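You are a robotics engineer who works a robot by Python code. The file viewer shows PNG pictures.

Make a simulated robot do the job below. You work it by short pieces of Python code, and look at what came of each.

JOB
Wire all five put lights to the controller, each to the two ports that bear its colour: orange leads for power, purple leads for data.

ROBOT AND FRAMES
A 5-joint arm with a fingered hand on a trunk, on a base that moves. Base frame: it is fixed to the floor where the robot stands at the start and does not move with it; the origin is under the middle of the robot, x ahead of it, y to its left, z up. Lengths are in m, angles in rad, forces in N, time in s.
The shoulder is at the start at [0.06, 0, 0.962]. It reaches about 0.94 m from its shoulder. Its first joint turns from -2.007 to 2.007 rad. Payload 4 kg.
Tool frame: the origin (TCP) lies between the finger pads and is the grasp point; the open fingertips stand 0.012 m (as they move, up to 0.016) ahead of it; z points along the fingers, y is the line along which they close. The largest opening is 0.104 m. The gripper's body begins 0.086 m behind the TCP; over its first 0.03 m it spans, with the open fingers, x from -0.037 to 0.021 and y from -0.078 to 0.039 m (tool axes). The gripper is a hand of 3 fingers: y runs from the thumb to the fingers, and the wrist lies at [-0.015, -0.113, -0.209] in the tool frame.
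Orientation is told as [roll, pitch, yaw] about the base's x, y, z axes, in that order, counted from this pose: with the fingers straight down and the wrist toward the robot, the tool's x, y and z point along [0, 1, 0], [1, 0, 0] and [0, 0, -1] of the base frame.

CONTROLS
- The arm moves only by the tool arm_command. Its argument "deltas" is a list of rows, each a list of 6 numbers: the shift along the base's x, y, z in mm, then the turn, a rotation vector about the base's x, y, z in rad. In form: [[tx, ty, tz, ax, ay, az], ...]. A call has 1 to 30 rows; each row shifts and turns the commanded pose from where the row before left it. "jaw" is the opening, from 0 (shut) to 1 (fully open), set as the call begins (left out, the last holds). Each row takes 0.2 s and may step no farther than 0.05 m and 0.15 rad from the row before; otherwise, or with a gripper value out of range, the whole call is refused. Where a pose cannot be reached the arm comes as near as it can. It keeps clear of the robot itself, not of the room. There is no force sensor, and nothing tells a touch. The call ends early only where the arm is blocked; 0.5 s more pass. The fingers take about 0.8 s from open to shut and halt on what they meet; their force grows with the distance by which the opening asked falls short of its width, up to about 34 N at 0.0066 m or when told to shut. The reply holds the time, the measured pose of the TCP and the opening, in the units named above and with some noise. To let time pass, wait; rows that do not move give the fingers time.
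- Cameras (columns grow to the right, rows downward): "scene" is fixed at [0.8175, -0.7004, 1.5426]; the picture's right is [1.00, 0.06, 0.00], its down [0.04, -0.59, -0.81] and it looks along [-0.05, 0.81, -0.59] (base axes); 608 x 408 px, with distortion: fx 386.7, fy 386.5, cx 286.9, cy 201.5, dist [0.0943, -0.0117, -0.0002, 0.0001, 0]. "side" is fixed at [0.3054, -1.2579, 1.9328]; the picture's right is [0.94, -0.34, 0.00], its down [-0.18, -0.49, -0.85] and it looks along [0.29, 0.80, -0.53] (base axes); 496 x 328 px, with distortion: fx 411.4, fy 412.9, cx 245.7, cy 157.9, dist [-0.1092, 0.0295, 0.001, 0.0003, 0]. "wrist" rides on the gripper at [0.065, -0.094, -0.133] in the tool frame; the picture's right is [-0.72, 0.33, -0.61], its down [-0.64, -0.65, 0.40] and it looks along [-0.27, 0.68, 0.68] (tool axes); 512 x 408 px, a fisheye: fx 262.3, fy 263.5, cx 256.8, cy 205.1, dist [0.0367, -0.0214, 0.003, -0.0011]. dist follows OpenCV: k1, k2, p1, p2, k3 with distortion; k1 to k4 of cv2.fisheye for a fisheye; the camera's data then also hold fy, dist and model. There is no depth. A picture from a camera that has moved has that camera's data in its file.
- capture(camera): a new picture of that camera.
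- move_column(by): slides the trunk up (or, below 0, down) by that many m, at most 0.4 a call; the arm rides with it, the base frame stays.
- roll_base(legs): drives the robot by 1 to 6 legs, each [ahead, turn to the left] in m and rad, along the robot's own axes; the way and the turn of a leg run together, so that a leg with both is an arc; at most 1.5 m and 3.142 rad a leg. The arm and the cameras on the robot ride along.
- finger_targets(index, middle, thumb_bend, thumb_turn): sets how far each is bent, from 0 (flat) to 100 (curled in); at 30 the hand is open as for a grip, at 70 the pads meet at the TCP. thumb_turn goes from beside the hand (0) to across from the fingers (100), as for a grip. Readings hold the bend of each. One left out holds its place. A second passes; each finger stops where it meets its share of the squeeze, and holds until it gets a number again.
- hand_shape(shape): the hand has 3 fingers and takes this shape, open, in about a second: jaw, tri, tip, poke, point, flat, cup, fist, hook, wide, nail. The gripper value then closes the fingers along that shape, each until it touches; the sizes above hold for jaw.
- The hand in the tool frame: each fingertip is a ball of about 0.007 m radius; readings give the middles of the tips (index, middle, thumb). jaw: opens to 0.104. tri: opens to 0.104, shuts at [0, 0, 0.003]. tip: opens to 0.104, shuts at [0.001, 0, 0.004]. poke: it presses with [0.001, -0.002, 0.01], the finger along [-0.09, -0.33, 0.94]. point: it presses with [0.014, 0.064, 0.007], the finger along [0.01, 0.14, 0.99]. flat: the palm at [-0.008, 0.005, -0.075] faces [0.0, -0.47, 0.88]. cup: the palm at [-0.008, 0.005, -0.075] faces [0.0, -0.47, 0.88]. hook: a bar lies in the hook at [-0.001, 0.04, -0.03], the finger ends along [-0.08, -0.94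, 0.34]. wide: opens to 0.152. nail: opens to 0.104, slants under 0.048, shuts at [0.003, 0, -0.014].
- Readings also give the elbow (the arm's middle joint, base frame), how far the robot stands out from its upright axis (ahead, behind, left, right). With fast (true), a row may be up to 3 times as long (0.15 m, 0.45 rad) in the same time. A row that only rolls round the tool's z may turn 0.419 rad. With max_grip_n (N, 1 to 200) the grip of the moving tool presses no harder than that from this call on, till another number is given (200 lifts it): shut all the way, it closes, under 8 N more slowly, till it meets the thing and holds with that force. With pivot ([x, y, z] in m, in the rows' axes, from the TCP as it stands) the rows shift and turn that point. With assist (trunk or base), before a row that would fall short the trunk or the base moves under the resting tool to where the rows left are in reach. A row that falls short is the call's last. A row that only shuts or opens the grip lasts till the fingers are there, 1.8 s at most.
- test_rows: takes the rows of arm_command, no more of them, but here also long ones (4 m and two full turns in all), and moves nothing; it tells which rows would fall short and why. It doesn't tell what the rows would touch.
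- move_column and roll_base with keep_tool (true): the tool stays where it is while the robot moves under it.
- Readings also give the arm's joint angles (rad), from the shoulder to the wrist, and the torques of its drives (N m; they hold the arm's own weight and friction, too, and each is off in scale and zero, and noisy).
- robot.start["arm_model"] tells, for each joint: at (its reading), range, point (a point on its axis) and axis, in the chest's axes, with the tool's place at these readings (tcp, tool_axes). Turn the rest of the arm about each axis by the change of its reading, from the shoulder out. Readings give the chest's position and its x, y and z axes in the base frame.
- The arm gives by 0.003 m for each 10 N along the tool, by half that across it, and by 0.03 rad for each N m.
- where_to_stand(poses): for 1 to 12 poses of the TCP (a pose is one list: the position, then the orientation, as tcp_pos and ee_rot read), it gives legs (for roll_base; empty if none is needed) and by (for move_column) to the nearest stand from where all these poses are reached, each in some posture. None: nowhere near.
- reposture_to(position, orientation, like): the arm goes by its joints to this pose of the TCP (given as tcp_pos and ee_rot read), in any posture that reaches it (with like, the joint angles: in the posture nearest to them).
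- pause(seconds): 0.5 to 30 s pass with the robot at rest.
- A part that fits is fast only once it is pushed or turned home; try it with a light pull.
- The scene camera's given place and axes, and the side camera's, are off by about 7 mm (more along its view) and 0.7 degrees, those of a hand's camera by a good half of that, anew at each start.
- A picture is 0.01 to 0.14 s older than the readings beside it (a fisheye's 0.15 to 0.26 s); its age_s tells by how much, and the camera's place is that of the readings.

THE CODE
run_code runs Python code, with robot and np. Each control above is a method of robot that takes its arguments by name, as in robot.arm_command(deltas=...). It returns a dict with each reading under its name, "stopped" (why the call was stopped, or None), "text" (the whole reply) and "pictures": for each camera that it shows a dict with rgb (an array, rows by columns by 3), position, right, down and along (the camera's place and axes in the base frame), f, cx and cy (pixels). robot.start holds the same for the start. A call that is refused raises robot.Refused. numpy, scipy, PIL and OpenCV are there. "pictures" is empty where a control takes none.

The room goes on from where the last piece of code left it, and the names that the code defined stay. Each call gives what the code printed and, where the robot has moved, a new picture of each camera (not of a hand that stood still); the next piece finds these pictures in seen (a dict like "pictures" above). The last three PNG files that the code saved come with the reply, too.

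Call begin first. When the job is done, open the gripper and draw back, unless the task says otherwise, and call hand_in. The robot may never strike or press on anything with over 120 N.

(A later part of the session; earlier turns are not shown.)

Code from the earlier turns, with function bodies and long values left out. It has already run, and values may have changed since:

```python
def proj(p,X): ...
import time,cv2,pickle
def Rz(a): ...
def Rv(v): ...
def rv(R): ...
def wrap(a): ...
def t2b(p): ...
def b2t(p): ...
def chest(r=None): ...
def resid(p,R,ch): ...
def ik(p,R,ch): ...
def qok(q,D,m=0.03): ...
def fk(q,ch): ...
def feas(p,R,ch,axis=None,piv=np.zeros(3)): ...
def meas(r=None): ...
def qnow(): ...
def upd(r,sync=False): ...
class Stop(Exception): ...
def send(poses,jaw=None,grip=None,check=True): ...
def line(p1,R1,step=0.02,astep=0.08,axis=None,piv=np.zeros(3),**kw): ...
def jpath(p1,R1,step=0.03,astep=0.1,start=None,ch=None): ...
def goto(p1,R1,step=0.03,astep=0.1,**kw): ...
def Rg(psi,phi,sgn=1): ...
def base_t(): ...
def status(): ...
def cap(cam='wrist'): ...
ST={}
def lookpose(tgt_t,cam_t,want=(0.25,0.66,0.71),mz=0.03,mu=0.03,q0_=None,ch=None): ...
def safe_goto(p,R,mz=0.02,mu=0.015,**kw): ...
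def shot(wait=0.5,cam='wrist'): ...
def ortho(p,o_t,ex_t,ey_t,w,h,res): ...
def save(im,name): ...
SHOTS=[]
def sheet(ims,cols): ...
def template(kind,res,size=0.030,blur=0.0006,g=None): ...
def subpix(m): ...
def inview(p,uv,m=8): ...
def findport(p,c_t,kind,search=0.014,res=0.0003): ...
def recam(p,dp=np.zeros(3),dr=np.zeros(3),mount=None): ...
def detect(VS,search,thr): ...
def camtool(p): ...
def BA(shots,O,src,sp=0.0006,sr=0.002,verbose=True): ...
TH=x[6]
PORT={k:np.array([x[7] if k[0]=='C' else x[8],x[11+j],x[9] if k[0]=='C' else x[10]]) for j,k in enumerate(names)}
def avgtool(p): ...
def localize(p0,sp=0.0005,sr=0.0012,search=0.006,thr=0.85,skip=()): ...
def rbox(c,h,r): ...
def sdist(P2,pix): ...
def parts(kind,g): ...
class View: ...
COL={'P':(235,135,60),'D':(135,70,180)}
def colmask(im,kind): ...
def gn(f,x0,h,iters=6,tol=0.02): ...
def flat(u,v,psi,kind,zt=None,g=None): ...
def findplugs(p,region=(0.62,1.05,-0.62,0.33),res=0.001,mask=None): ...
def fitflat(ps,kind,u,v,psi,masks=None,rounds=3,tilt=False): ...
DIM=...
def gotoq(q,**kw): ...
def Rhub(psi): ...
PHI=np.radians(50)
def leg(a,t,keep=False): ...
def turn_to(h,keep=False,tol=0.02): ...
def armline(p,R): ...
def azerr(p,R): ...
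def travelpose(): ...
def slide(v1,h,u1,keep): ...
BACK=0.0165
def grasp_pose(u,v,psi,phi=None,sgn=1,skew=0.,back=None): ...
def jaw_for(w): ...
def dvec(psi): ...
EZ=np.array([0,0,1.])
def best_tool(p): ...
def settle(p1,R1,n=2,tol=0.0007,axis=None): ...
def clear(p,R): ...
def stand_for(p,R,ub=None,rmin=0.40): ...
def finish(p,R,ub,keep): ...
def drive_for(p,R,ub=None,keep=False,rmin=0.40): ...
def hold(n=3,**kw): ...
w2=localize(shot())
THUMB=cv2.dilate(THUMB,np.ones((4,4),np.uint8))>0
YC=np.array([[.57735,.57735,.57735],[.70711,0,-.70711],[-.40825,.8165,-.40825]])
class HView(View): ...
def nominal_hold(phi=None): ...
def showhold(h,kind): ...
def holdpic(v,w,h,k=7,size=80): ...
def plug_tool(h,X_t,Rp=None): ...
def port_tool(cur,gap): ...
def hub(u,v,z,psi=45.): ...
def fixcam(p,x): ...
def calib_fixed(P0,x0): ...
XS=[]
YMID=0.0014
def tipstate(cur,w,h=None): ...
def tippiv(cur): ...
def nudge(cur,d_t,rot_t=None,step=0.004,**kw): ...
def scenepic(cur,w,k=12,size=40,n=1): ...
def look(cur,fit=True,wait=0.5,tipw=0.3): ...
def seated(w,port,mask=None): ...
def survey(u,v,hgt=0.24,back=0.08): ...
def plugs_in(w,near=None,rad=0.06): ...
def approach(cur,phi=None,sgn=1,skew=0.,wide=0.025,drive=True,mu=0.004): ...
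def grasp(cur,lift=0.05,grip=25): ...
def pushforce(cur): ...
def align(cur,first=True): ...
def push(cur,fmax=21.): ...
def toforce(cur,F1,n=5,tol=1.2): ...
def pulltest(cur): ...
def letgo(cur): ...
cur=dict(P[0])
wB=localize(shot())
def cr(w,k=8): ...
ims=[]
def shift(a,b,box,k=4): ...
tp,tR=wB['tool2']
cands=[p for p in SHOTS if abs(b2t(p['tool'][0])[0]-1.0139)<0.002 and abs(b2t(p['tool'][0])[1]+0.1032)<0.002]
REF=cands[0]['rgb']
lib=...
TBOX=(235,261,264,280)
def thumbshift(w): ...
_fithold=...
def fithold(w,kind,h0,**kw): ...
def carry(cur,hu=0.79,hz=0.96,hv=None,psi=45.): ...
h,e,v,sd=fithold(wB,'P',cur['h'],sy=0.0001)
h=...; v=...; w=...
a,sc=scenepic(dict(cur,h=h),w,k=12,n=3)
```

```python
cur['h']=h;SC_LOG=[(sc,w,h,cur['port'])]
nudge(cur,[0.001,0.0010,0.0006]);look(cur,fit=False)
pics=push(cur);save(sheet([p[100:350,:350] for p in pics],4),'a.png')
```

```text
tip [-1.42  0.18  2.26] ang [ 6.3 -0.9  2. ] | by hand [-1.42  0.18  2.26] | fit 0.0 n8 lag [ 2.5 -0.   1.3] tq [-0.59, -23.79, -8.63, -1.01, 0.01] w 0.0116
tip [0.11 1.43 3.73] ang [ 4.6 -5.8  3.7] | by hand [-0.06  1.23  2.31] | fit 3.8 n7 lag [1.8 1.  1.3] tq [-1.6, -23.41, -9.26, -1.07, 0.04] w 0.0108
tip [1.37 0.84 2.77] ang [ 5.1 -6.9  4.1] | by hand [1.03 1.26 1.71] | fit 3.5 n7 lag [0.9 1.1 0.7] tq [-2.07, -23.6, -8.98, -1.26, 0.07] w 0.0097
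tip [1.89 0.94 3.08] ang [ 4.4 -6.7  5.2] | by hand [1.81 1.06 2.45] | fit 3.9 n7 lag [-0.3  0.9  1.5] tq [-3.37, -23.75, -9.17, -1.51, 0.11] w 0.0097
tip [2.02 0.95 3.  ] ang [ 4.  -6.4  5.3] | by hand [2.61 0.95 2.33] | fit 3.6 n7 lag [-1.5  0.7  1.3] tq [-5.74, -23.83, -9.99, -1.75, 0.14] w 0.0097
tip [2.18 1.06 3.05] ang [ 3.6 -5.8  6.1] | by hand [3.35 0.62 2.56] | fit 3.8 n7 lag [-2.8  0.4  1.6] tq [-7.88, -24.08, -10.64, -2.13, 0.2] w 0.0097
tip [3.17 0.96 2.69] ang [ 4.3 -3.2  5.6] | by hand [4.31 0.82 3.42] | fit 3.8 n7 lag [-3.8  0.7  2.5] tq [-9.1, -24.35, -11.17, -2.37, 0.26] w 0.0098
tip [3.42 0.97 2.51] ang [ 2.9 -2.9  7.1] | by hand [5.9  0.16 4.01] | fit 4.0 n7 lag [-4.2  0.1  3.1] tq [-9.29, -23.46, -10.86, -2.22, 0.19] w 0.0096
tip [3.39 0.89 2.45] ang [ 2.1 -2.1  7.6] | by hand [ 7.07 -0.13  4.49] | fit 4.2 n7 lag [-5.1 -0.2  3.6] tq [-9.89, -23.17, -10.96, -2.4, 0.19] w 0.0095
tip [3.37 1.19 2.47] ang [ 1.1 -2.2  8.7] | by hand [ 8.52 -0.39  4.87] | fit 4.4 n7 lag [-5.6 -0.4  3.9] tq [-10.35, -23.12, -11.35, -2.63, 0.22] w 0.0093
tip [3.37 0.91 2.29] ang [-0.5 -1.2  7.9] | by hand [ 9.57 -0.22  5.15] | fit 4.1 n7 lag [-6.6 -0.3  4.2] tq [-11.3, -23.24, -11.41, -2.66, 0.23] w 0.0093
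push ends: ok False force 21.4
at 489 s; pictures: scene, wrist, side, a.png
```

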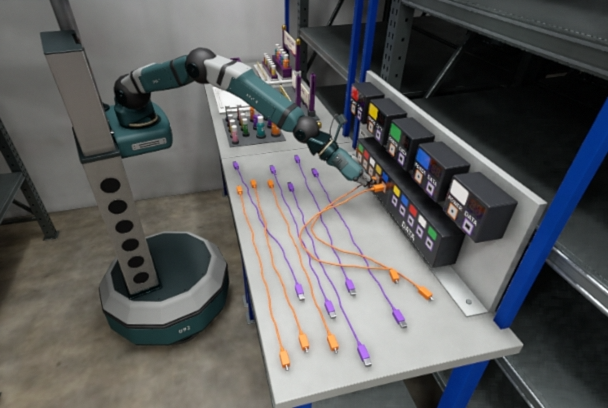

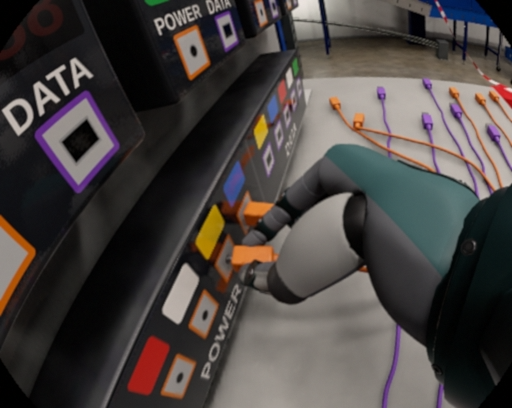

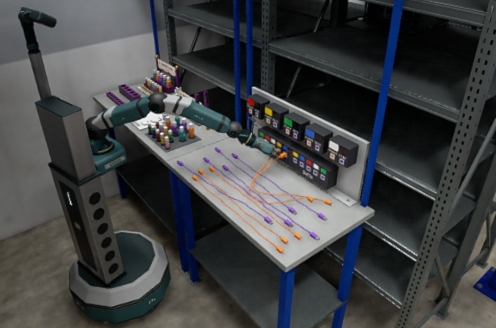

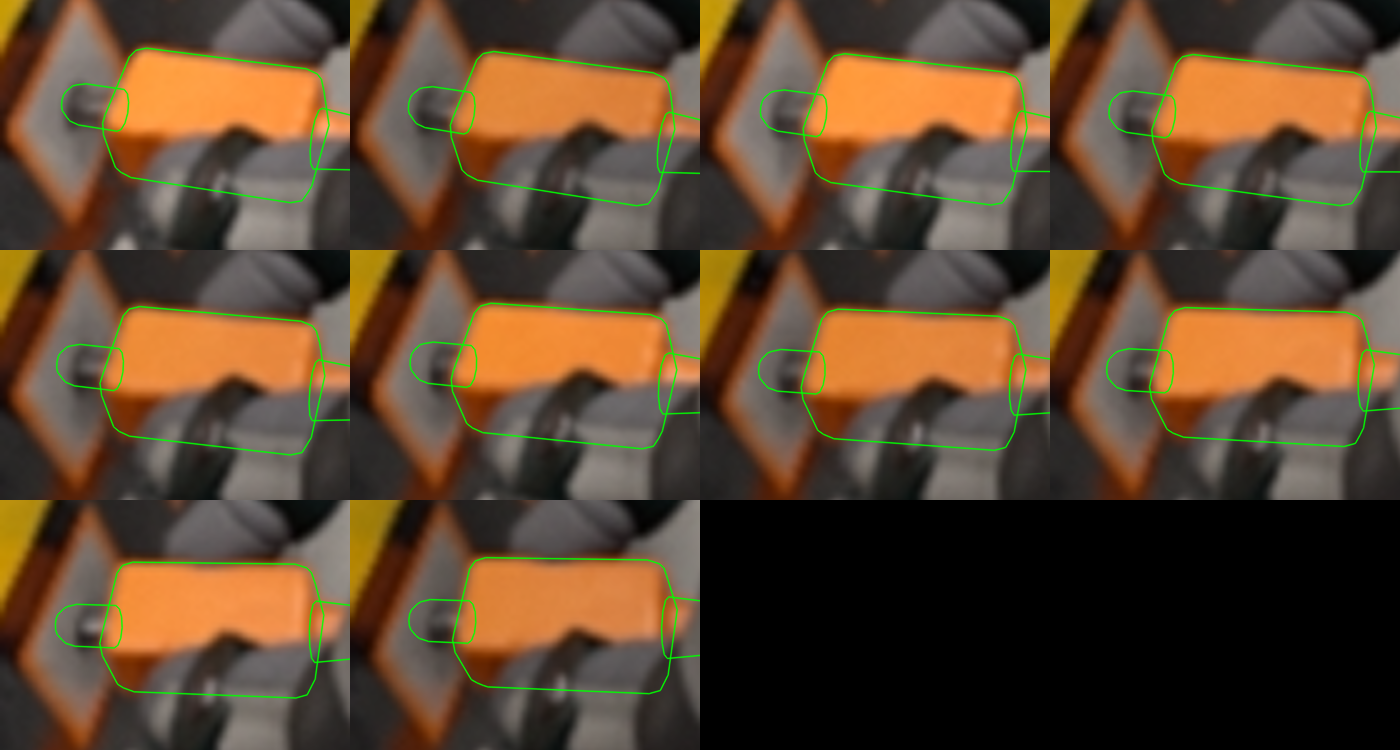

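```python
lib=r'''
def thumbmask(w):
    d,dy,v=thumbshift(w);w['thumb']=(d,dy,v);ds=d-thumbshift(w2)[0]
    return cv2.warpAffine(THUMB.astype(np.uint8),np.float32([[1,0,ds[0]],[0,1,ds[1]]]),(512,408),flags=cv2.INTER_NEAREST)>0
def portmask(w,port):
    """the coloured frame of the port, which would be taken for the plug"""
    m=np.zeros((408,512),np.uint8);c=PORT[port]
    for r,val in ((0.0150,1),(0.0098,0)):
        uv=proj(w,np.array([t2b(c+[0,a*r,b*r]) for a,b in((1,1),(1,-1),(-1,-1),(-1,1))]));cv2.fillPoly(m,[(uv*16).astype(np.int32)],val,8,4)
    return m>0
def fitin(w,cur,x0=None,sl=0.00015):
    """plug whose axis goes through the port's mouth; x = depth of the tip, side offsets at the mouth, roll, pitch, yaw"""
    kind=cur['kind'];T=DIM[kind]['T'];X0=t2b(PORT[cur['port']]);R0_=Rz(TH)
    def wp(x):
        R=R0_@Rv(x[3:]);return X0+R0_@[0,x[1],x[2]]+R[:,0]*(x[0]-T),R
    if x0 is None:
        tip,ang=tipstate(cur,w);x0=np.r_[tip[0],0,0,np.radians(ang)]
    x=np.array(x0,float);m=thumbmask(w);pm=portmask(w,cur['port'])
    for k,(mg,sg) in enumerate([(7,1.8),(4,1.1),(4,1.05)]):
        X,R=wp(x);body=np.zeros((408,512),np.uint8);cv2.fillConvexPoly(body,(cv2.convexHull(proj(w,parts(kind,DIM[kind])[1][0]@R.T+X).astype(np.float32))*16).astype(np.int32),1,8,4)
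        body=cv2.erode(body,np.ones((3,3),np.uint8))>0
        v=HView(w,kind,X,R,margin=mg,mask=m|(pm&~body)).setup(X,R,tipw=0.04);v.sig=sg
        if k: v.reweight(X,R,c=18.)
        x,r,H=gn(lambda x:np.r_[v.res(*wp(x)),50*(x-np.r_[x0[0],0,0,x0[3:]])/[0.005,sl,sl,0.1,0.1,0.1]],x,[3e-5]*3+[1e-3]*3,iters=8)
    X,R=wp(x);tp,tR=w['tool2'];h=(tR.T@(X-tp),tR.T@R)
    return x,h,v,np.sqrt(np.mean(r[:-6]**2))
def lookin(cur,wait=0.5):
    w=localize(shot(wait),skip=(cur['port'],));SHOTS.pop();x,h,v,e=fitin(w,cur,cur.get('x'));cur['x']=x;cur['h']=h
    c=h[0]+h[1]@[-BACK,0,0.003];ym=c[1]+(h[1][:,1]@[1,0,0]*(0.0008-c[0])+h[1][2,1]*(0.003-c[2]))/h[1][1,1]*-1
    print('depth %.2f'%(x[0]*1000),'off',(x[1:3]*1000).round(2),'ang',np.degrees(x[3:]).round(1),'F %.1f'%pushforce(cur),'fit %.1f'%e,'| ymid-thumb %.2f thumb %.2f'%((ym-w['thumb'][1])*1000,w['thumb'][1]*1000),'| hold',showhold(h,cur['kind']),'w',ST['r']['gripper_width'])
    return w,x,v
'''
open('lib19.py','w').write(lib);exec(lib)
cur['x']=np.r_[0.0045,0,0,np.radians([0,-1,7])]
w,x,v=lookin(cur);a=holdpic(v,w,cur['h'],k=5,size=90)
toforce(cur,3);w,x,v=lookin(cur);b=holdpic(v,w,cur['h'],k=5,size=90)
save(np.vstack([a,b]),'a.png');print(ST['r']['fingertips'],ST['r']['bend'])
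```

```text
depth 4.40 off [-0.05  0.04] ang [-0.4 -2.3 10.8] F 21.4 fit 4.0 | ymid-thumb 2.62 thumb -3.35 | hold shoulder [-6.07  2.18 -1.71] tip [ 2.53  3.99 -1.9 ] roll,pitch,yaw [-6.9  1.3 11.9] w 0.0093
depth 4.38 off [-0.06  0.05] ang [-1.1 -3.6  7.7] F 3.0 fit 3.9 | ymid-thumb 2.71 thumb -3.39 | hold shoulder [-3.37  2.08 -0.67] tip [ 5.32  3.44 -0.63] roll,pitch,yaw [-7.  -0.3  8.9] w 0.0092
[[0.001, 0.0104, 0.0034], [-0.0082, -0.0021, -0.0591], [-0.0052, -0.0117, 0.0023]] [67.0, 100.0, 64.0, 100.0]
at 492 s; pictures: scene, wrist, side, a.png
```

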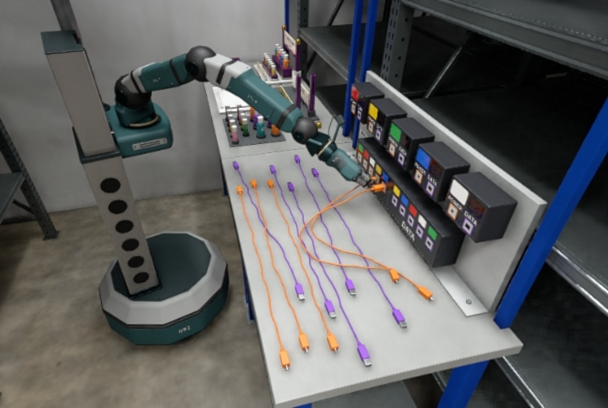

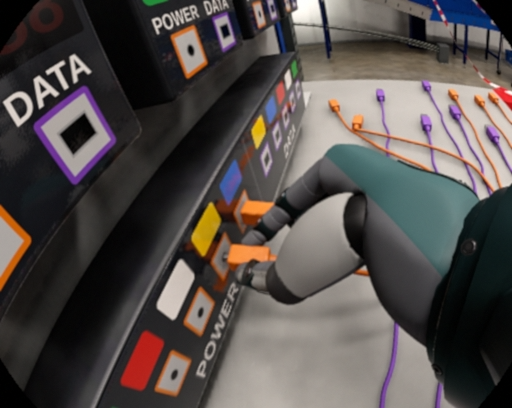

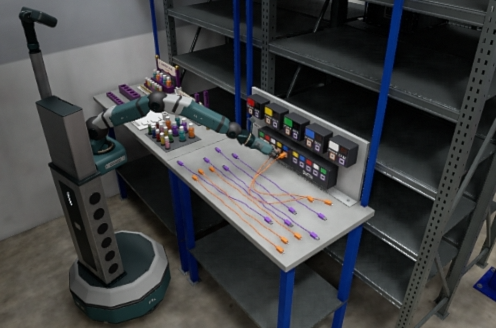

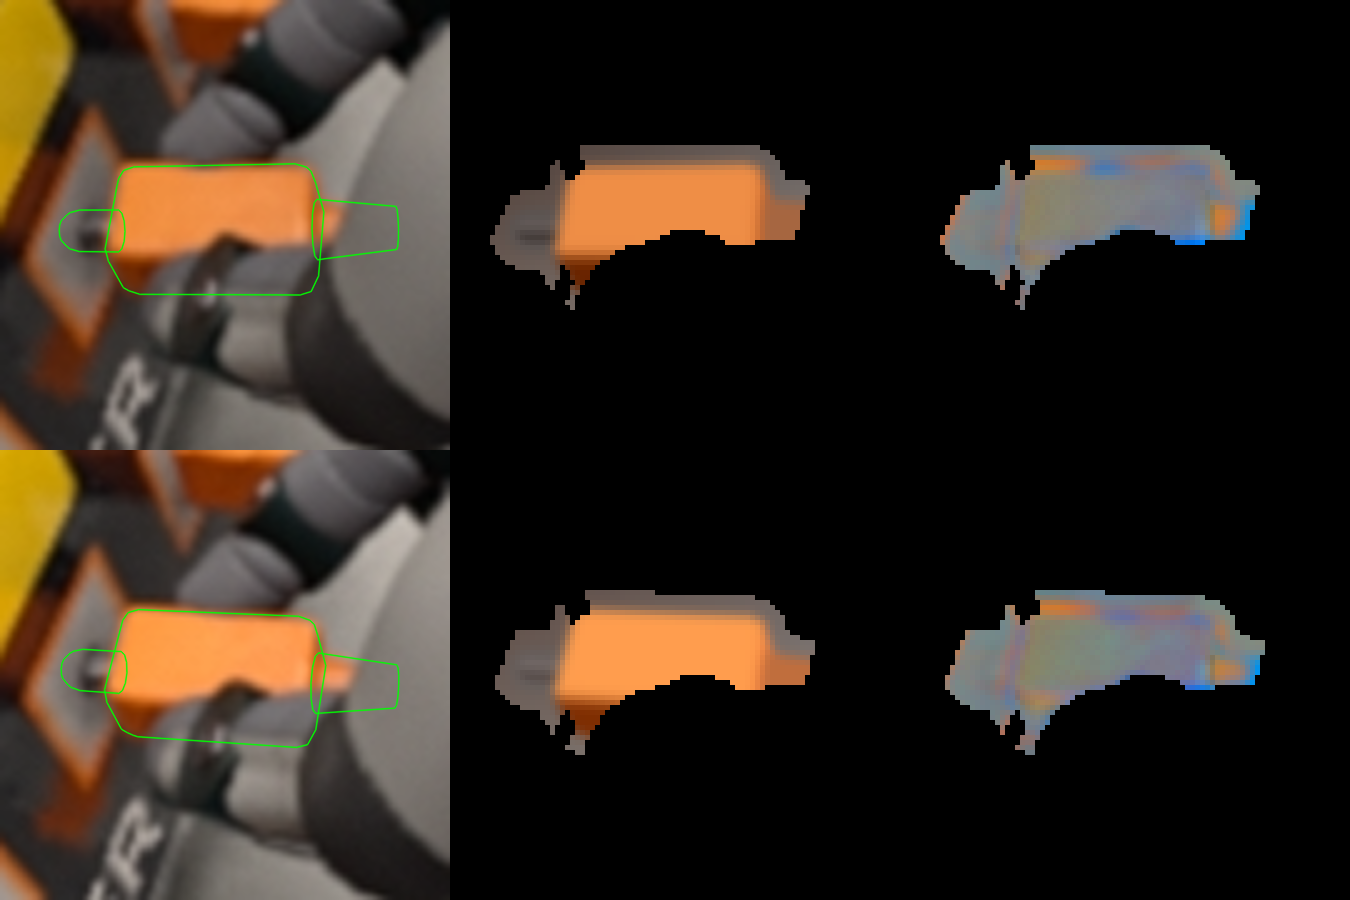

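```python
toforce(cur,1.0,tol=0.8)
hold(4,jaw=0.0,grip=2);print(ST['r']['fingertips']);w,x,v=lookin(cur);a=holdpic(v,w,cur['h'],k=5,size=90)[:,:450]
save(a,'a.png')
```

```text
[[0.0017, 0.0107, 0.0038], [-0.0078, -0.0035, -0.0545], [-0.0037, -0.0151, 0.0032]]
depth 4.15 off [-0.05  0.04] ang [-2.1 -4.6  3.6] F 3.4 fit 3.5 | ymid-thumb 4.30 thumb -5.86 | hold shoulder [-3.62  2.04  0.5 ] tip [5.14 2.78 0.78] roll,pitch,yaw [-8.  -1.8  4.8] w 0.0106
at 496 s; pictures: scene, wrist, side, a.png
```

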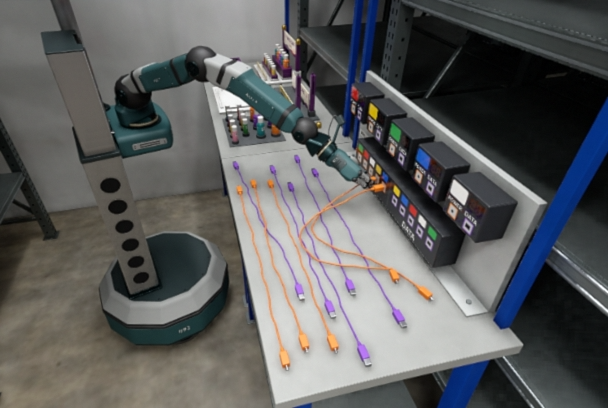

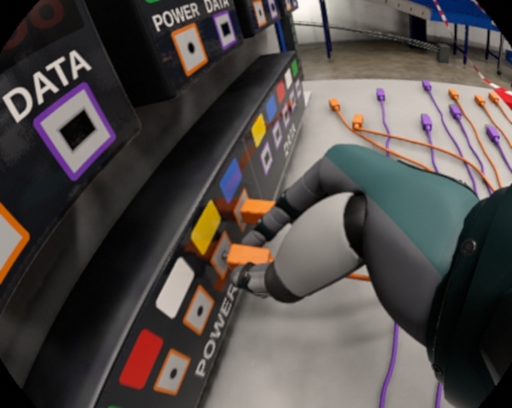

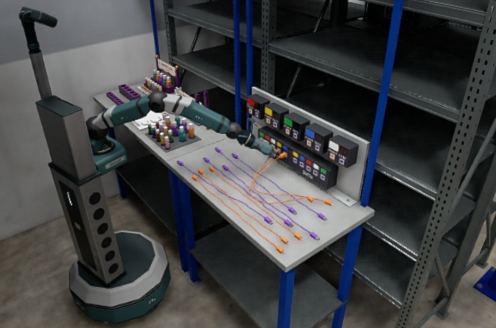

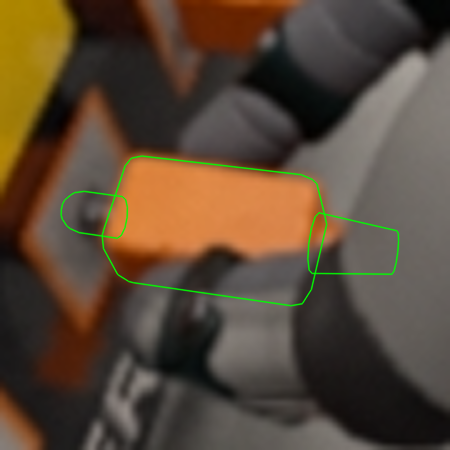

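```python
lib=r'''
def straighten(cur,x,du=0.,gain=0.9,lim=0.002):
    arm=BACK+DIM[cur['kind']]['T']-x[0]
    nudge(cur,[du,np.clip(gain*arm*x[5],-lim,lim),np.clip(-gain*arm*x[4],-lim,lim)],step=0.002)
'''
open('lib20.py','w').write(lib);exec(lib)
straighten(cur,x,-0.0015);w,x,v=lookin(cur);print(ST['r']['fingertips'])
straighten(cur,x,-0.001);w,x,v=lookin(cur);print(ST['r']['fingertips'])
hold(3,jaw=0.0,grip=30);w,x,v=lookin(cur);print(ST['r']['fingertips'])
save(holdpic(v,w,cur['h'],k=5,size=90)[:,:450],'a.png')
```

```text
depth 4.21 off [-0.06  0.05] ang [-1.7 -4.1  1.3] F 1.6 fit 3.4 | ymid-thumb 4.47 thumb -5.64 | hold shoulder [-2.6   1.15  0.21] tip [6.19 1.54 0.47] roll,pitch,yaw [-7.7 -1.7  2.5] w 0.0096
[[0.0017, 0.0107, 0.0038], [-0.0079, -0.003, -0.0516], [-0.003, -0.0158, 0.0029]]
depth 4.19 off [-0.06  0.04] ang [-0.7 -1.3 -0. ] F -1.0 fit 3.5 | ymid-thumb 4.50 thumb -5.79 | hold shoulder [-1.67  0.89 -0.87] tip [ 7.13  1.02 -1.02] roll,pitch,yaw [-6.7  1.   0.8] w 0.0095
[[0.0017, 0.0107, 0.0038], [-0.0079, -0.003, -0.0516], [-0.003, -0.0158, 0.0029]]
depth -2.59 off [ 0.03 -0.02] ang [4.  0.5 3.7] F 1.3 fit 5.9 | ymid-thumb 0.81 thumb -2.43 | hold shoulder [-6.79  2.09 -0.87] tip [ 1.97  2.8  -1.34] roll,pitch,yaw [-1.9  3.   4.6] w 0.0065
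[[0.0033, 0.0001, 0.0006], [-0.0076, -0.0018, -0.0588], [-0.0192, -0.006, -0.002]]
at 500 s; pictures: scene, wrist, side, a.png
```

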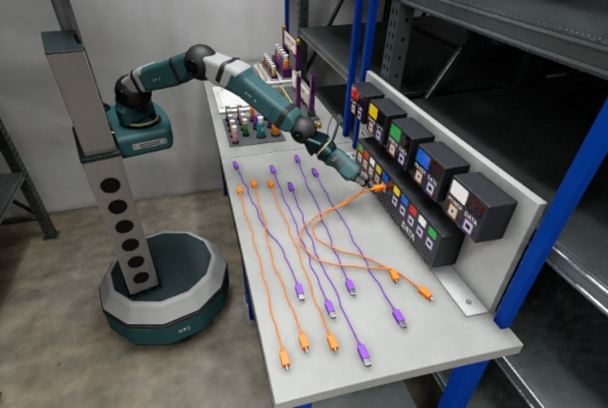

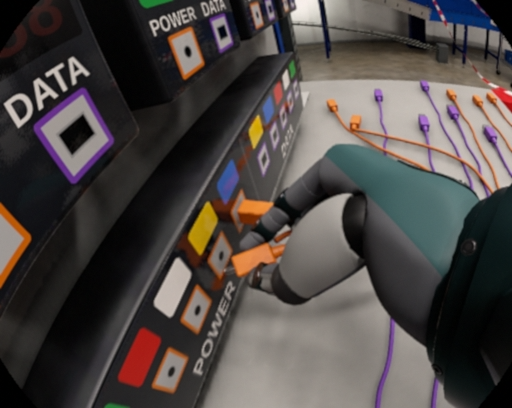

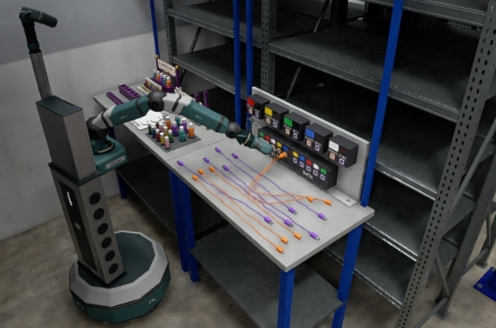

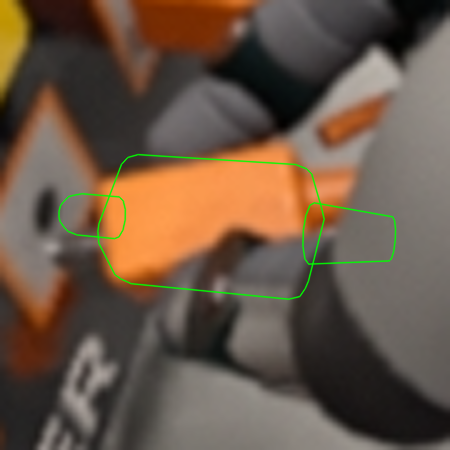

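```python
pc,Rc=ST['cmd'];line(pc+t2b([-0.04,0.01,0.01]),Rc,step=0.008)
R=Rg(np.radians(8),PHI);p=t2b([0.955,0.045,0.90]);p,R=feas(p,R,chest(),axis=EZ)
safe_goto(p,R,step=0.015,astep=0.06,mu=0.008);w=localize(shot());a=cv2.resize(w['rgb'][205:305,195:305],None,fx=5,fy=5,interpolation=cv2.INTER_CUBIC)
print(ST['r']['fingertips']);status();save(a,'a.png')
```

```text
[[0.0031, -0.0039, -0.0007], [-0.0076, -0.0018, -0.0588], [-0.0192, -0.0054, -0.0029]]
tcp_t [0.9567 0.0451 0.901 ] err mm [1.7287 0.0538 1.    ] deg [ 0.29 -0.11  0.13] base [0.323  0.4527 0.2459] chest z 1.05 w 0.005 q [ 0.927  0.745  1.707 -0.339  1.107]
at 504 s; pictures: scene, wrist, side, a.png
```

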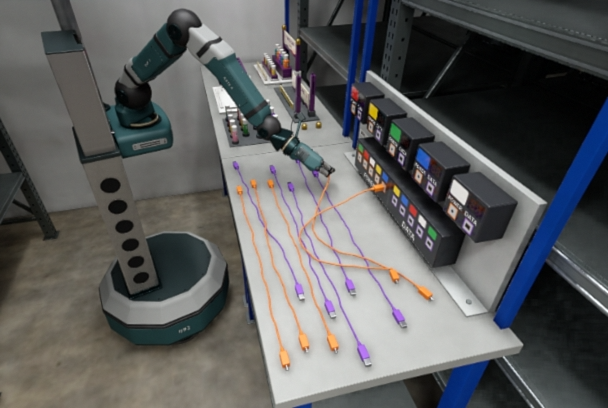

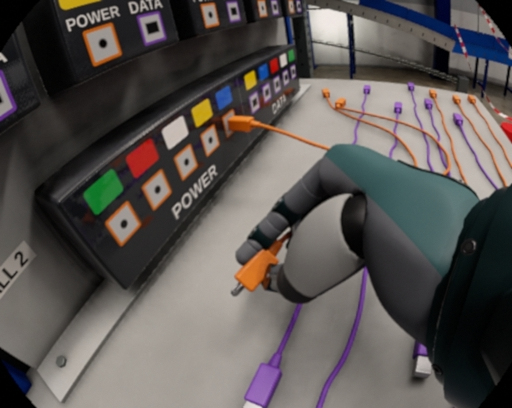

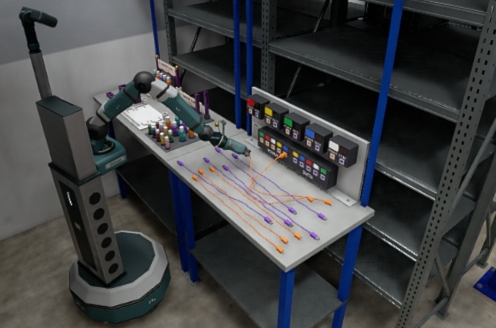

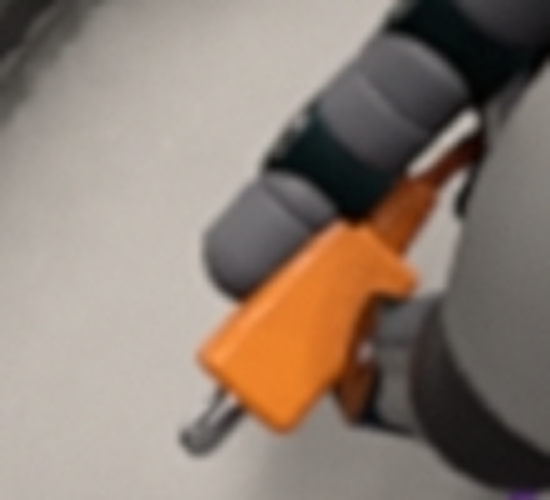

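```python
pc,Rc=ST['cmd'];line(pc+t2b([0.014,0,-0.026]),Rc,step=0.005)
hold(4,jaw=jaw_for(0.034),grip=18);pc,Rc=ST['cmd'];line(pc+0.03*EZ,Rc,step=0.008);line(pc+t2b([-0.07,0.0,0.06]),Rc)
print(ST['r']['fingertips'])
w=localize(shot());P=plugs_in(w,(0.965,0.06))
```

```text
[[-0.0005, 0.0241, 0.0037], [-0.0093, -0.0043, -0.0489], [0.0, -0.0241, 0.0029]]
P u 0.9861 v 0.0569 psi 25.8 fit 4.2
at 510 s; pictures: scene, wrist, side
```

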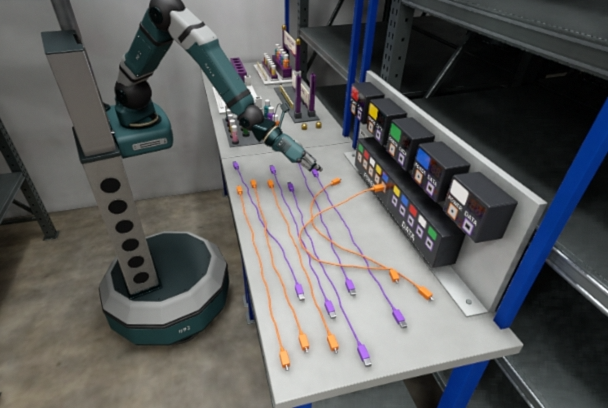

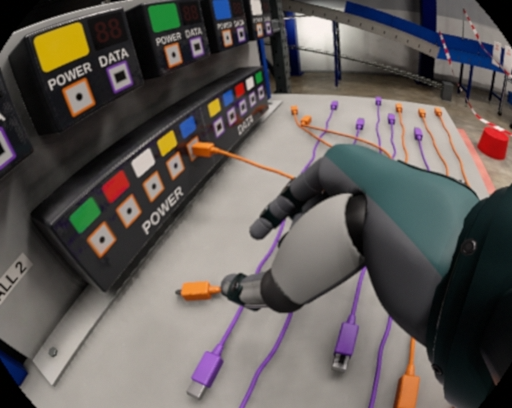

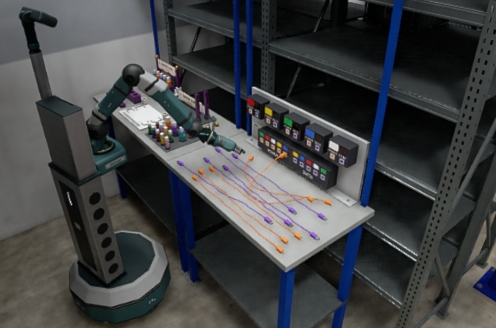

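```python
lib=r'''
PHI=np.radians(53);YMID=0.0022;BIAS={'P':np.zeros(3),'D':np.zeros(3)};LOG=[]
def leg(a,t,keep=False):
    if abs(a)<0.0015 and abs(t)<0.004: return
    kw={'keep_tool':True} if keep else {}
    b=base_t();r=upd(robot.roll_base(legs=[[float(a),float(t)]],**kw),True);LOG.append((round(a,3),round(t,3),keep,b,base_t()))
    if r['stopped']: raise Stop(r['text'])
def slide(v1,h,u1,keep):
    b=base_t();dv=v1-b[1]
    if abs(dv)<0.004: return
    du=np.clip(u1-b[0],-0.25*abs(dv),0.25*abs(dv));sg=np.sign(dv*h);hh=np.arctan2(sg*dv,sg*du)
    turn_to(hh,keep,tol=0.05)
    for i in range(3):
        b=base_t();d=(v1-b[1])/np.sin(b[2])
        if abs(d)<0.006: break
        leg(np.clip(d,-1.4,1.4),0,keep)
'''
open('lib21.py','w').write(lib);exec(lib)
cur=dict(P[0]);cur['port']='Cy_P'
a=approach(cur);b=grasp(cur,grip=18);print(ST['r']['fingertips']);LOG.clear()
carry(cur,hu=0.82,hv=0.12)
for l in LOG: print(l)
save(np.hstack([a,b]),'a.png')
```

```text
stand [ 0.2887  0.2055 -0.0281] wanted 0.290 0.204 az err deg -0.22
hover fit [0.9861 0.0565 0.4386] psi 25.1 e 3.7 moved mm [-0.  -0.3]
before closing: off mm [0.6 0.6 2.2] [ 1.2 -0.5  0. ] w 0.0218 tq [-0.18, -17.29, -5.29, -0.9, 0.0]
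held width 0.0103
hold shoulder [-0.38 -0.29 -0.17] tip [ 8.41 -0.4  -0.65] roll,pitch,yaw [-1.   3.2 -0.7] fit 3.7
[[0.0013, 0.012, 0.0042], [-0.009, -0.0019, -0.0588], [0.0014, -0.0124, 0.0033]]
stand [ 0.29    0.4816 -0.0331] wanted 0.290 0.478 az err deg -0.16
(0, np.float64(-1.524), True, array([ 0.2886,  0.2055, -0.0281]), array([ 0.2875,  0.2039, -1.5631]))
(np.float64(-0.274), 0, True, array([ 0.2875,  0.2039, -1.5631]), array([ 0.2891,  0.4801, -1.5651]))
(0, np.float64(1.507), True, array([ 0.2891,  0.4801, -1.5651]), array([ 0.2867,  0.482 , -0.0761]))
(0, np.float64(0.041), True, array([ 0.2867,  0.482 , -0.0761]), array([ 0.29  ,  0.4816, -0.0331]))
at 583 s; pictures: scene, wrist, side, a.png
```

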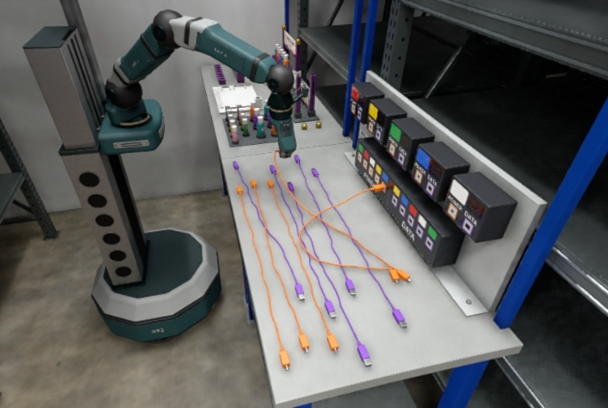

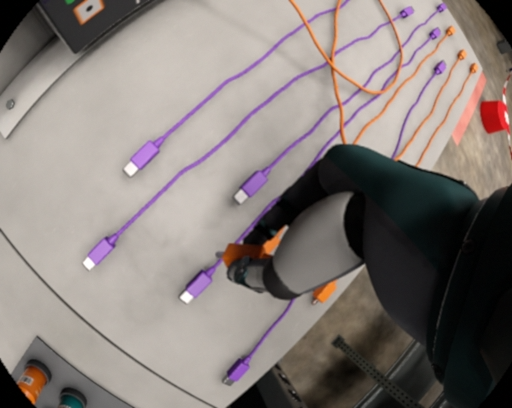

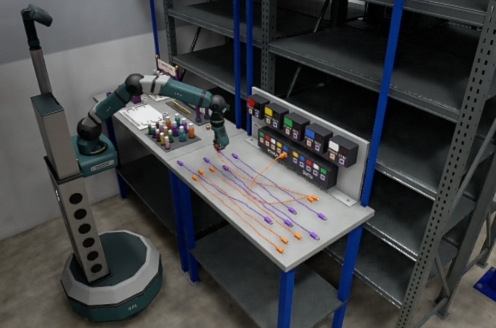

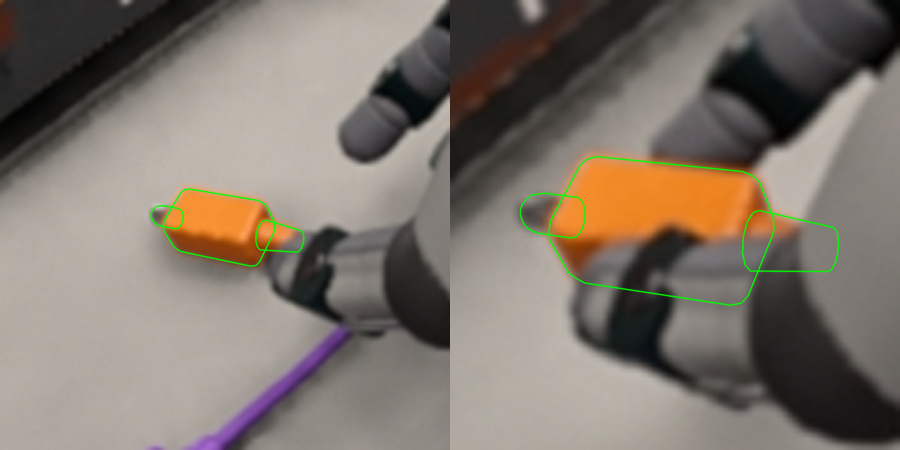

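```python
lib=r'''
def scene_n(n=3):
    sc=fixcam(cap('scene'),XS[0]);sc['rgb']=np.mean([sc['rgb']]+[cap('scene')['rgb'] for i in range(n-1)],0);return sc
def scenedepth(cur,w,h,sc):
    """shift of the plug along the wrist camera's ray that fits the scene picture best (front part only)"""
    kind=cur['kind'];g=DIM[kind];tp,tR=w['tool2'];X,R=tp+tR@h[0],tR@h[1];rd=X-w['position'];rd/=np.linalg.norm(rd)
    v=View(sc,kind,X,R,margin=3);v.sig=1.0
    k=sdist(v.pr(rbox(np.array([-0.003,0,0]),np.array([0.003,g['W']/2,g['H']/2]),0.001)@R.T+X),v.pix)<2.2
    for c,r in (([-BACK,-0.0125,0.003],0.009),([-BACK-0.012,-0.021,0.014],0.010),([-BACK-0.008,-0.006,0.003],0.010)):
        k&=np.linalg.norm(v.pix-v.pr((X+R@c)[None]),axis=1)>r/v.dist*sc['f']+0.8
    ch=YC[1:]@np.array(COL[kind],float);ch/=np.linalg.norm(ch);I=(v.I@YC[1:].T)@ch;B=(cur['bg'][v.uv[:,1],v.uv[:,0]]@YC[1:].T)@ch
    ss=np.arange(-0.005,0.00501,0.00025);E=[]
    for s_ in ss:
        A=v.design(X+s_*rd,R);lab=np.array(v.lab);body=A[:,lab==1].sum(1)
        M=np.c_[body,v.rest][k];y=(I-v.rest*B*0.8)[k]
        c=np.linalg.solve(M.T@M+np.diag([0.5,3.]),M.T@y+[0.5*SCOL[kind],3*6.]);E.append(np.sum((y-M@c)**2)+0.5*(c[0]-SCOL[kind])**2+3*(c[1]-6)**2);E[-1]=(E[-1],c)
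    i=int(np.argmin([e[0] for e in E]));print('scene depth shift %.2f mm'%(ss[i]*1000),'n',k.sum(),'rms %.1f'%np.sqrt(E[i][0]/k.sum()),E[i][1].round(0))
    sc8=dict(sc);sc8['rgb']=sc['rgb'].astype(np.uint8);v.p=sc8
    return ss[i],rd,v.picture(X+ss[i]*rd,R,k=15,size=30)
SCOL={'P':115.,'D':75.}
def align(cur,first=True,usescene=0.0):
    kind=cur['kind'];cur['near']=False
    if first:
        cur['bg']=scene_n()['rgb']
        p,R=port_tool(cur,0.035);safe_goto(p+t2b([-0.03,0,0.02]),R,step=0.02,astep=0.07,mu=0.008);line(*port_tool(cur,0.022),step=0.01)
    w,h,v,tip,ang=look(cur);cur['h']=h
    nudge(cur,np.array([-0.012,0,0])-tip,-np.radians(ang))
    w,h,v,tip,ang=look(cur);pic=holdpic(v,w,h,k=5,size=90)[:,:450];print('hold',showhold(h,kind),'thumb %.2f'%(w['thumb'][1]*1000))
    s_,rd,pic2=scenedepth(cur,w,h,scene_n());cur['h']=(h[0]+w['tool2'][1].T@rd*s_*usescene,h[1]);cur['h_pre']=h;cur['s']=s_;tip,ang=tipstate(cur,w)
    cur['near']=True;goal=np.array([-0.003,0,0])
    for i in range(4):
        nudge(cur,(goal-tip)*([1,1,1] if i==0 else [0.6,0.6,0.6]),-np.radians(ang) if (i==0 and np.abs(ang).max()>1.5) else None)
        w,_,v,tip,ang=look(cur,fit=False)
        if np.abs((tip-goal)[1:]).max()<0.0005: break
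    cur.pop('x',None);cur['tip']=tip
    return np.hstack([pic,pic2])
def push(cur,fmax=15.5,n=24):
    kind=cur['kind'];T=DIM[kind]['T'];ok=False;pics=[];last=None;stall=0
    if 'x' not in cur: nudge(cur,np.array([0.0008,0,0])-cur['tip']*[1,0.5,0.5],step=0.0015)
    for i in range(n):
        w,x,v=lookin(cur);F=pushforce(cur);pics.append(holdpic(v,w,cur['h'],k=5,size=90)[100:350,:350])
        if x[0]>T-0.0015 and F>12 and last is not None and x[0]-last<0.0004: ok=True;break
        if F>fmax or np.abs(np.degrees(x[4:])).max()>10 or ST['r']['fingertips'][2][0]<-0.0035: break
        bad=np.abs(np.degrees(x[4:])).max()
        if x[0]>T-0.0015: nudge(cur,[0.0015,0,0])
        else: straighten(cur,x,du=0.0016 if bad<3 else 0.0004,gain=0.7 if bad>1.2 else 0.3)
        last=x[0]
    print('push ends: ok',ok,'force %.1f'%F,ST['r']['fingertips']);cur['ok']=ok;return pics
def pulltest(cur):
    F=toforce(cur,-3.0,n=7,tol=0.9);w,x,v=lookin(cur)
    ok=F<-2.0 and x[0]>DIM[cur['kind']]['T']-0.0018;print('pull %.1f N holds'%F,ok)
    if ok: toforce(cur,8,n=3,tol=2);toforce(cur,1.5,n=3)
    return ok
'''
open('lib22.py','w').write(lib);exec(lib)
save(align(cur),'a.png')
```

```text
tip [-20.35   0.16   1.82] ang [-0.7 -2.5  0.4] | by hand [-20.81  -0.83   0.26] | fit 3.1 n13 lag [ 1.2 -0.4  0.3] tq [-0.39, -24.38, -8.46, -1.04, 0.0] w 0.0098
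tip [-12.32  -0.16  -0.09] ang [ 1.6 -0.6  0.9] | by hand [-12.15  -0.47  -0.51] | fit 3.7 n12 lag [ 1.1 -0.9 -0.1] tq [-0.3, -24.76, -8.62, -1.02, 0.0] w 0.0098
hold shoulder [-0.02  0.8   1.26] tip [8.78 0.95 1.26] roll,pitch,yaw [-1.5  0.   1. ] thumb -2.96
scene depth shift 0.00 mm n 44 rms 8.5 [127.  17.]
tip [-2.26 -0.03  0.3 ] ang [ 2.5 -0.4  1. ] | by hand [-2.26 -0.03  0.3 ] | fit 0.0 n10 lag [ 1.8 -0.9  0.2] tq [-0.29, -25.0, -8.69, -1.0, 0.01] w 0.0098
at 592 s; pictures: scene, wrist, side, a.png
```

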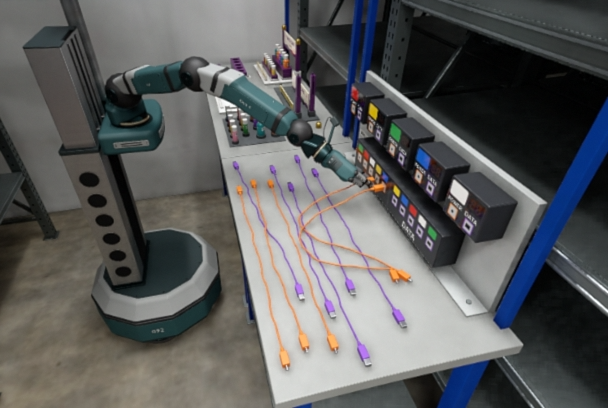

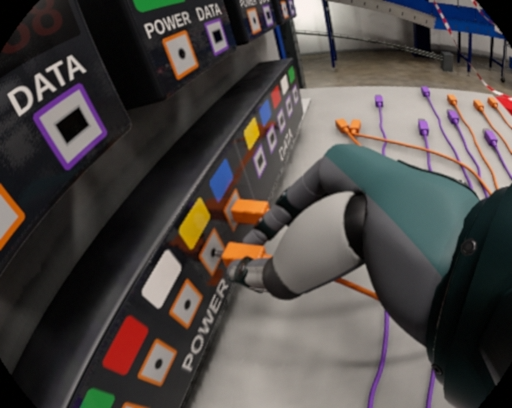

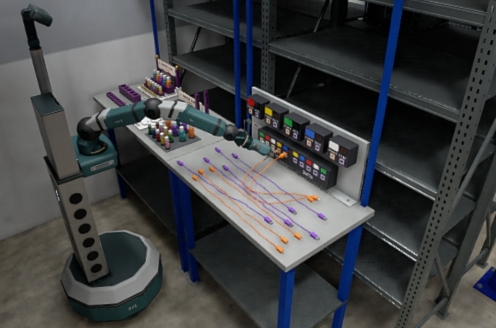

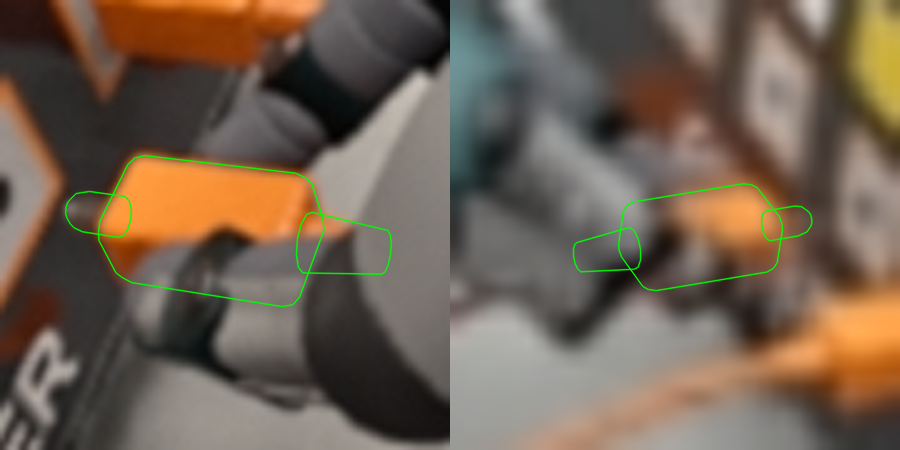

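```python
pics=push(cur);save(sheet(pics,4),'a.png')
```

```text
depth 0.55 off [-0.06  0.05] ang [ 3.  -1.7  1.2] F 1.9 fit 3.4 | ymid-thumb 3.08 thumb -3.11 | hold shoulder [0.58 0.1  0.71] tip [9.38 0.27 0.9 ] roll,pitch,yaw [-1.1 -1.2  1.1] w 0.0098
depth 1.64 off [-0.05  0.05] ang [ 2.7 -1.4  1.7] F 5.7 fit 3.4 | ymid-thumb 2.90 thumb -2.47 | hold shoulder [-0.   -0.24  0.75] tip [ 8.8  -0.    0.89] roll,pitch,yaw [-1.5 -1.   1.6] w 0.0099
depth 2.64 off [-0.07  0.06] ang [2.7 0.4 3. ] F 4.7 fit 3.6 | ymid-thumb 2.82 thumb -2.19 | hold shoulder [-0.05 -0.1   0.58] tip [8.73 0.33 0.44] roll,pitch,yaw [-1.5  0.9  2.8] w 0.0107
depth 2.67 off [-0.07  0.06] ang [3.1 0.2 2.6] F 5.4 fit 3.7 | ymid-thumb 2.82 thumb -2.05 | hold shoulder [-0.17 -0.36  0.53] tip [ 8.63 -0.01  0.41] roll,pitch,yaw [-1.1  0.8  2.3] w 0.0108
depth 3.14 off [-0.07  0.06] ang [4.  0.1 1.9] F 7.4 fit 3.8 | ymid-thumb 2.95 thumb -1.95 | hold shoulder [-0.3  -0.72  0.45] tip [ 8.49 -0.44  0.33] roll,pitch,yaw [-0.7  0.8  1.8] w 0.0109
depth 3.79 off [-0.06  0.05] ang [4.5 0.2 2. ] F 10.3 fit 3.7 | ymid-thumb 3.06 thumb -2.00 | hold shoulder [-0.71 -0.76  0.48] tip [ 8.09 -0.47  0.36] roll,pitch,yaw [-0.3  0.8  1.9] w 0.011
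depth 4.63 off [-0.06  0.05] ang [ 5.8 -0.  -0.7] F 12.3 fit 3.8 | ymid-thumb 2.83 thumb -1.62 | hold shoulder [-0.36 -1.62  0.67] tip [ 8.44 -1.76  0.6 ] roll,pitch,yaw [ 0.9  0.5 -0.9] w 0.0112
depth 5.26 off [-0.06  0.05] ang [6.1 1.5 0.1] F 14.0 fit 3.8 | ymid-thumb 2.60 thumb -1.50 | hold shoulder [-0.82 -1.28  0.22] tip [ 7.98 -1.3  -0.08] roll,pitch,yaw [ 1.3  2.  -0.1] w 0.0112
depth 8.65 off [-0.04  0.04] ang [ 6.8 -1.2 -0.5] F 11.2 fit 4.0 | ymid-thumb 2.82 thumb -1.56 | hold shoulder [-0.46 -1.59  0.94] tip [ 8.34 -1.69  1.04] roll,pitch,yaw [ 1.8 -0.6 -0.7] w 0.0112
depth 9.08 off [-0.05  0.04] ang [ 6.7 -1.6  1.1] F 12.4 fit 3.8 | ymid-thumb 3.14 thumb -1.79 | hold shoulder [-0.75 -1.23  0.75] tip [ 8.05 -1.1   0.9 ] roll,pitch,yaw [ 1.7 -1.   0.9] w 0.0114
depth 9.50 off [-0.05  0.04] ang [ 6.6 -0.7  2.1] F 15.3 fit 3.9 | ymid-thumb 3.31 thumb -1.67 | hold shoulder [-0.92 -1.26  0.06] tip [ 7.88 -0.98  0.07] roll,pitch,yaw [ 1.5 -0.   1.8] w 0.0115
depth 9.49 off [-0.04  0.04] ang [ 6.9 -0.4  2.1] F 17.4 fit 4.1 | ymid-thumb 3.40 thumb -1.79 | hold shoulder [-1.38 -1.21 -0.18] tip [ 7.42 -0.91 -0.23] roll,pitch,yaw [1.7 0.3 1.9] w 0.0115
push ends: ok True force 17.4 [[0.0015, 0.0115, 0.0038], [-0.009, -0.0028, -0.0596], [0.0007, -0.0119, 0.0028]]
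at 606 s; pictures: scene, wrist, side, a.png
```

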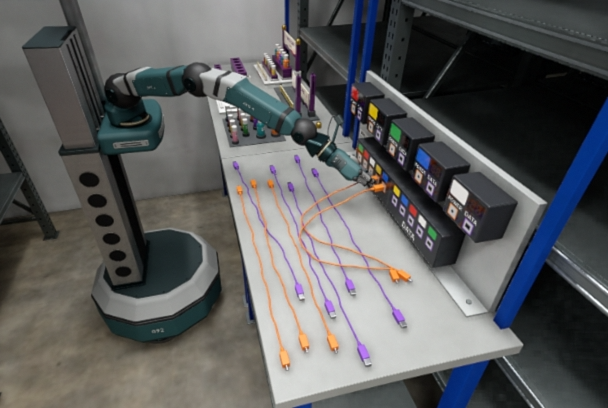

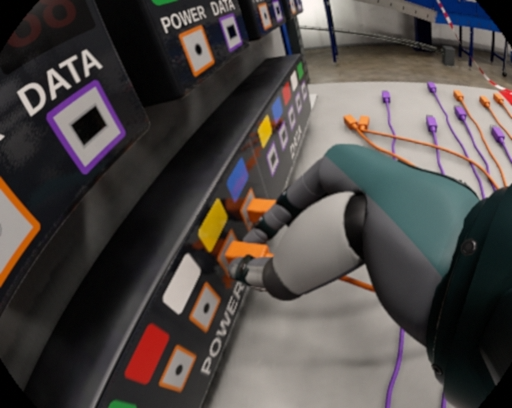

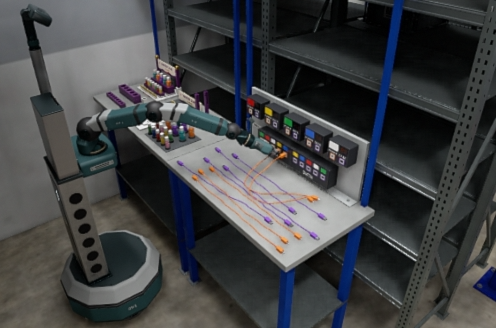

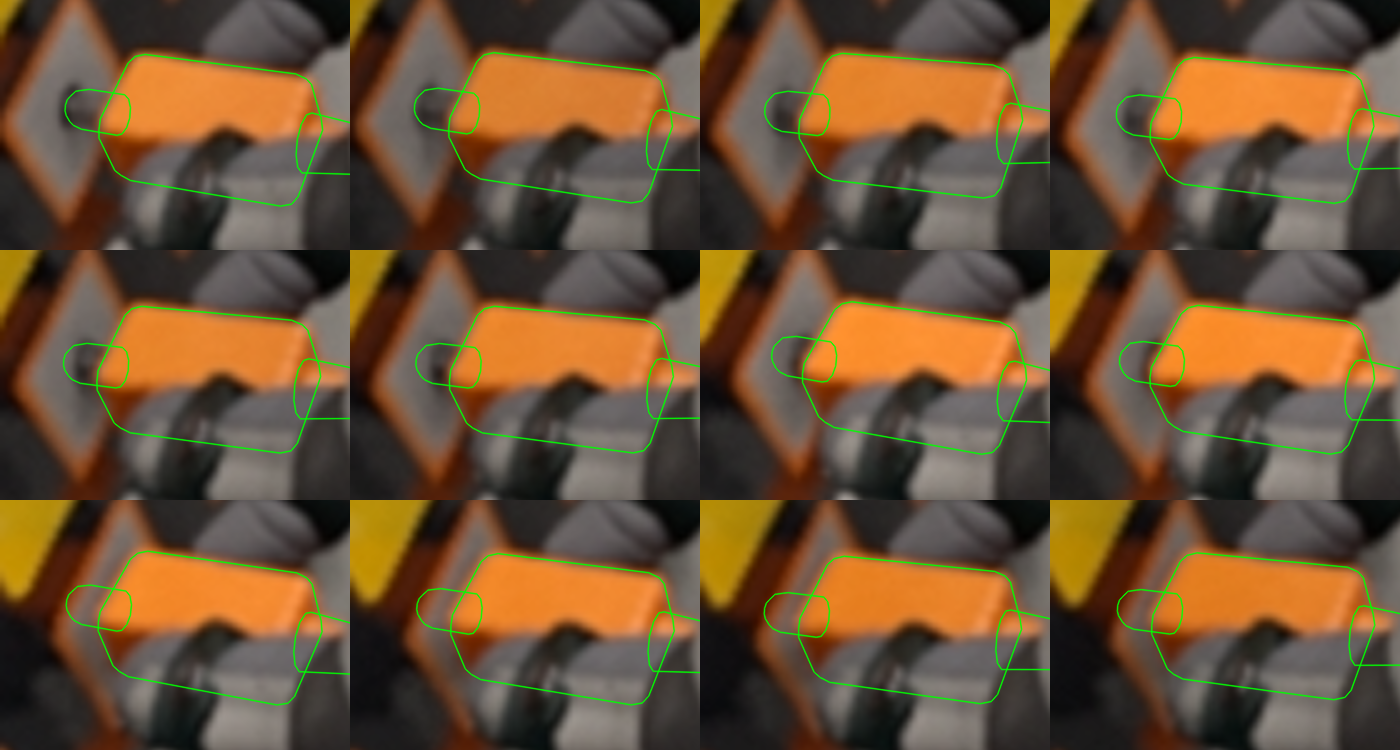

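```python
YMID=0.0027
ok=pulltest(cur)
if ok: save(letgo(cur),'a.png')
```

```text
depth 8.65 off [-0.02  0.02] ang [ 8.6 -2.8 -3.1] F -3.6 fit 3.7 | ymid-thumb 2.71 thumb -1.14 | hold shoulder [ 1.36 -2.66  1.24] tip [10.14 -3.19  1.58] roll,pitch,yaw [ 4.1 -2.2 -3.4] w 0.0115
pull -3.0 N holds True
Cy_P shoulder off mm [-0.93 -0.07  0.06] deg [ 3.7 -2.2 -1.9] fit 4.1
at 616 s; pictures: scene, wrist, side, a.png
```

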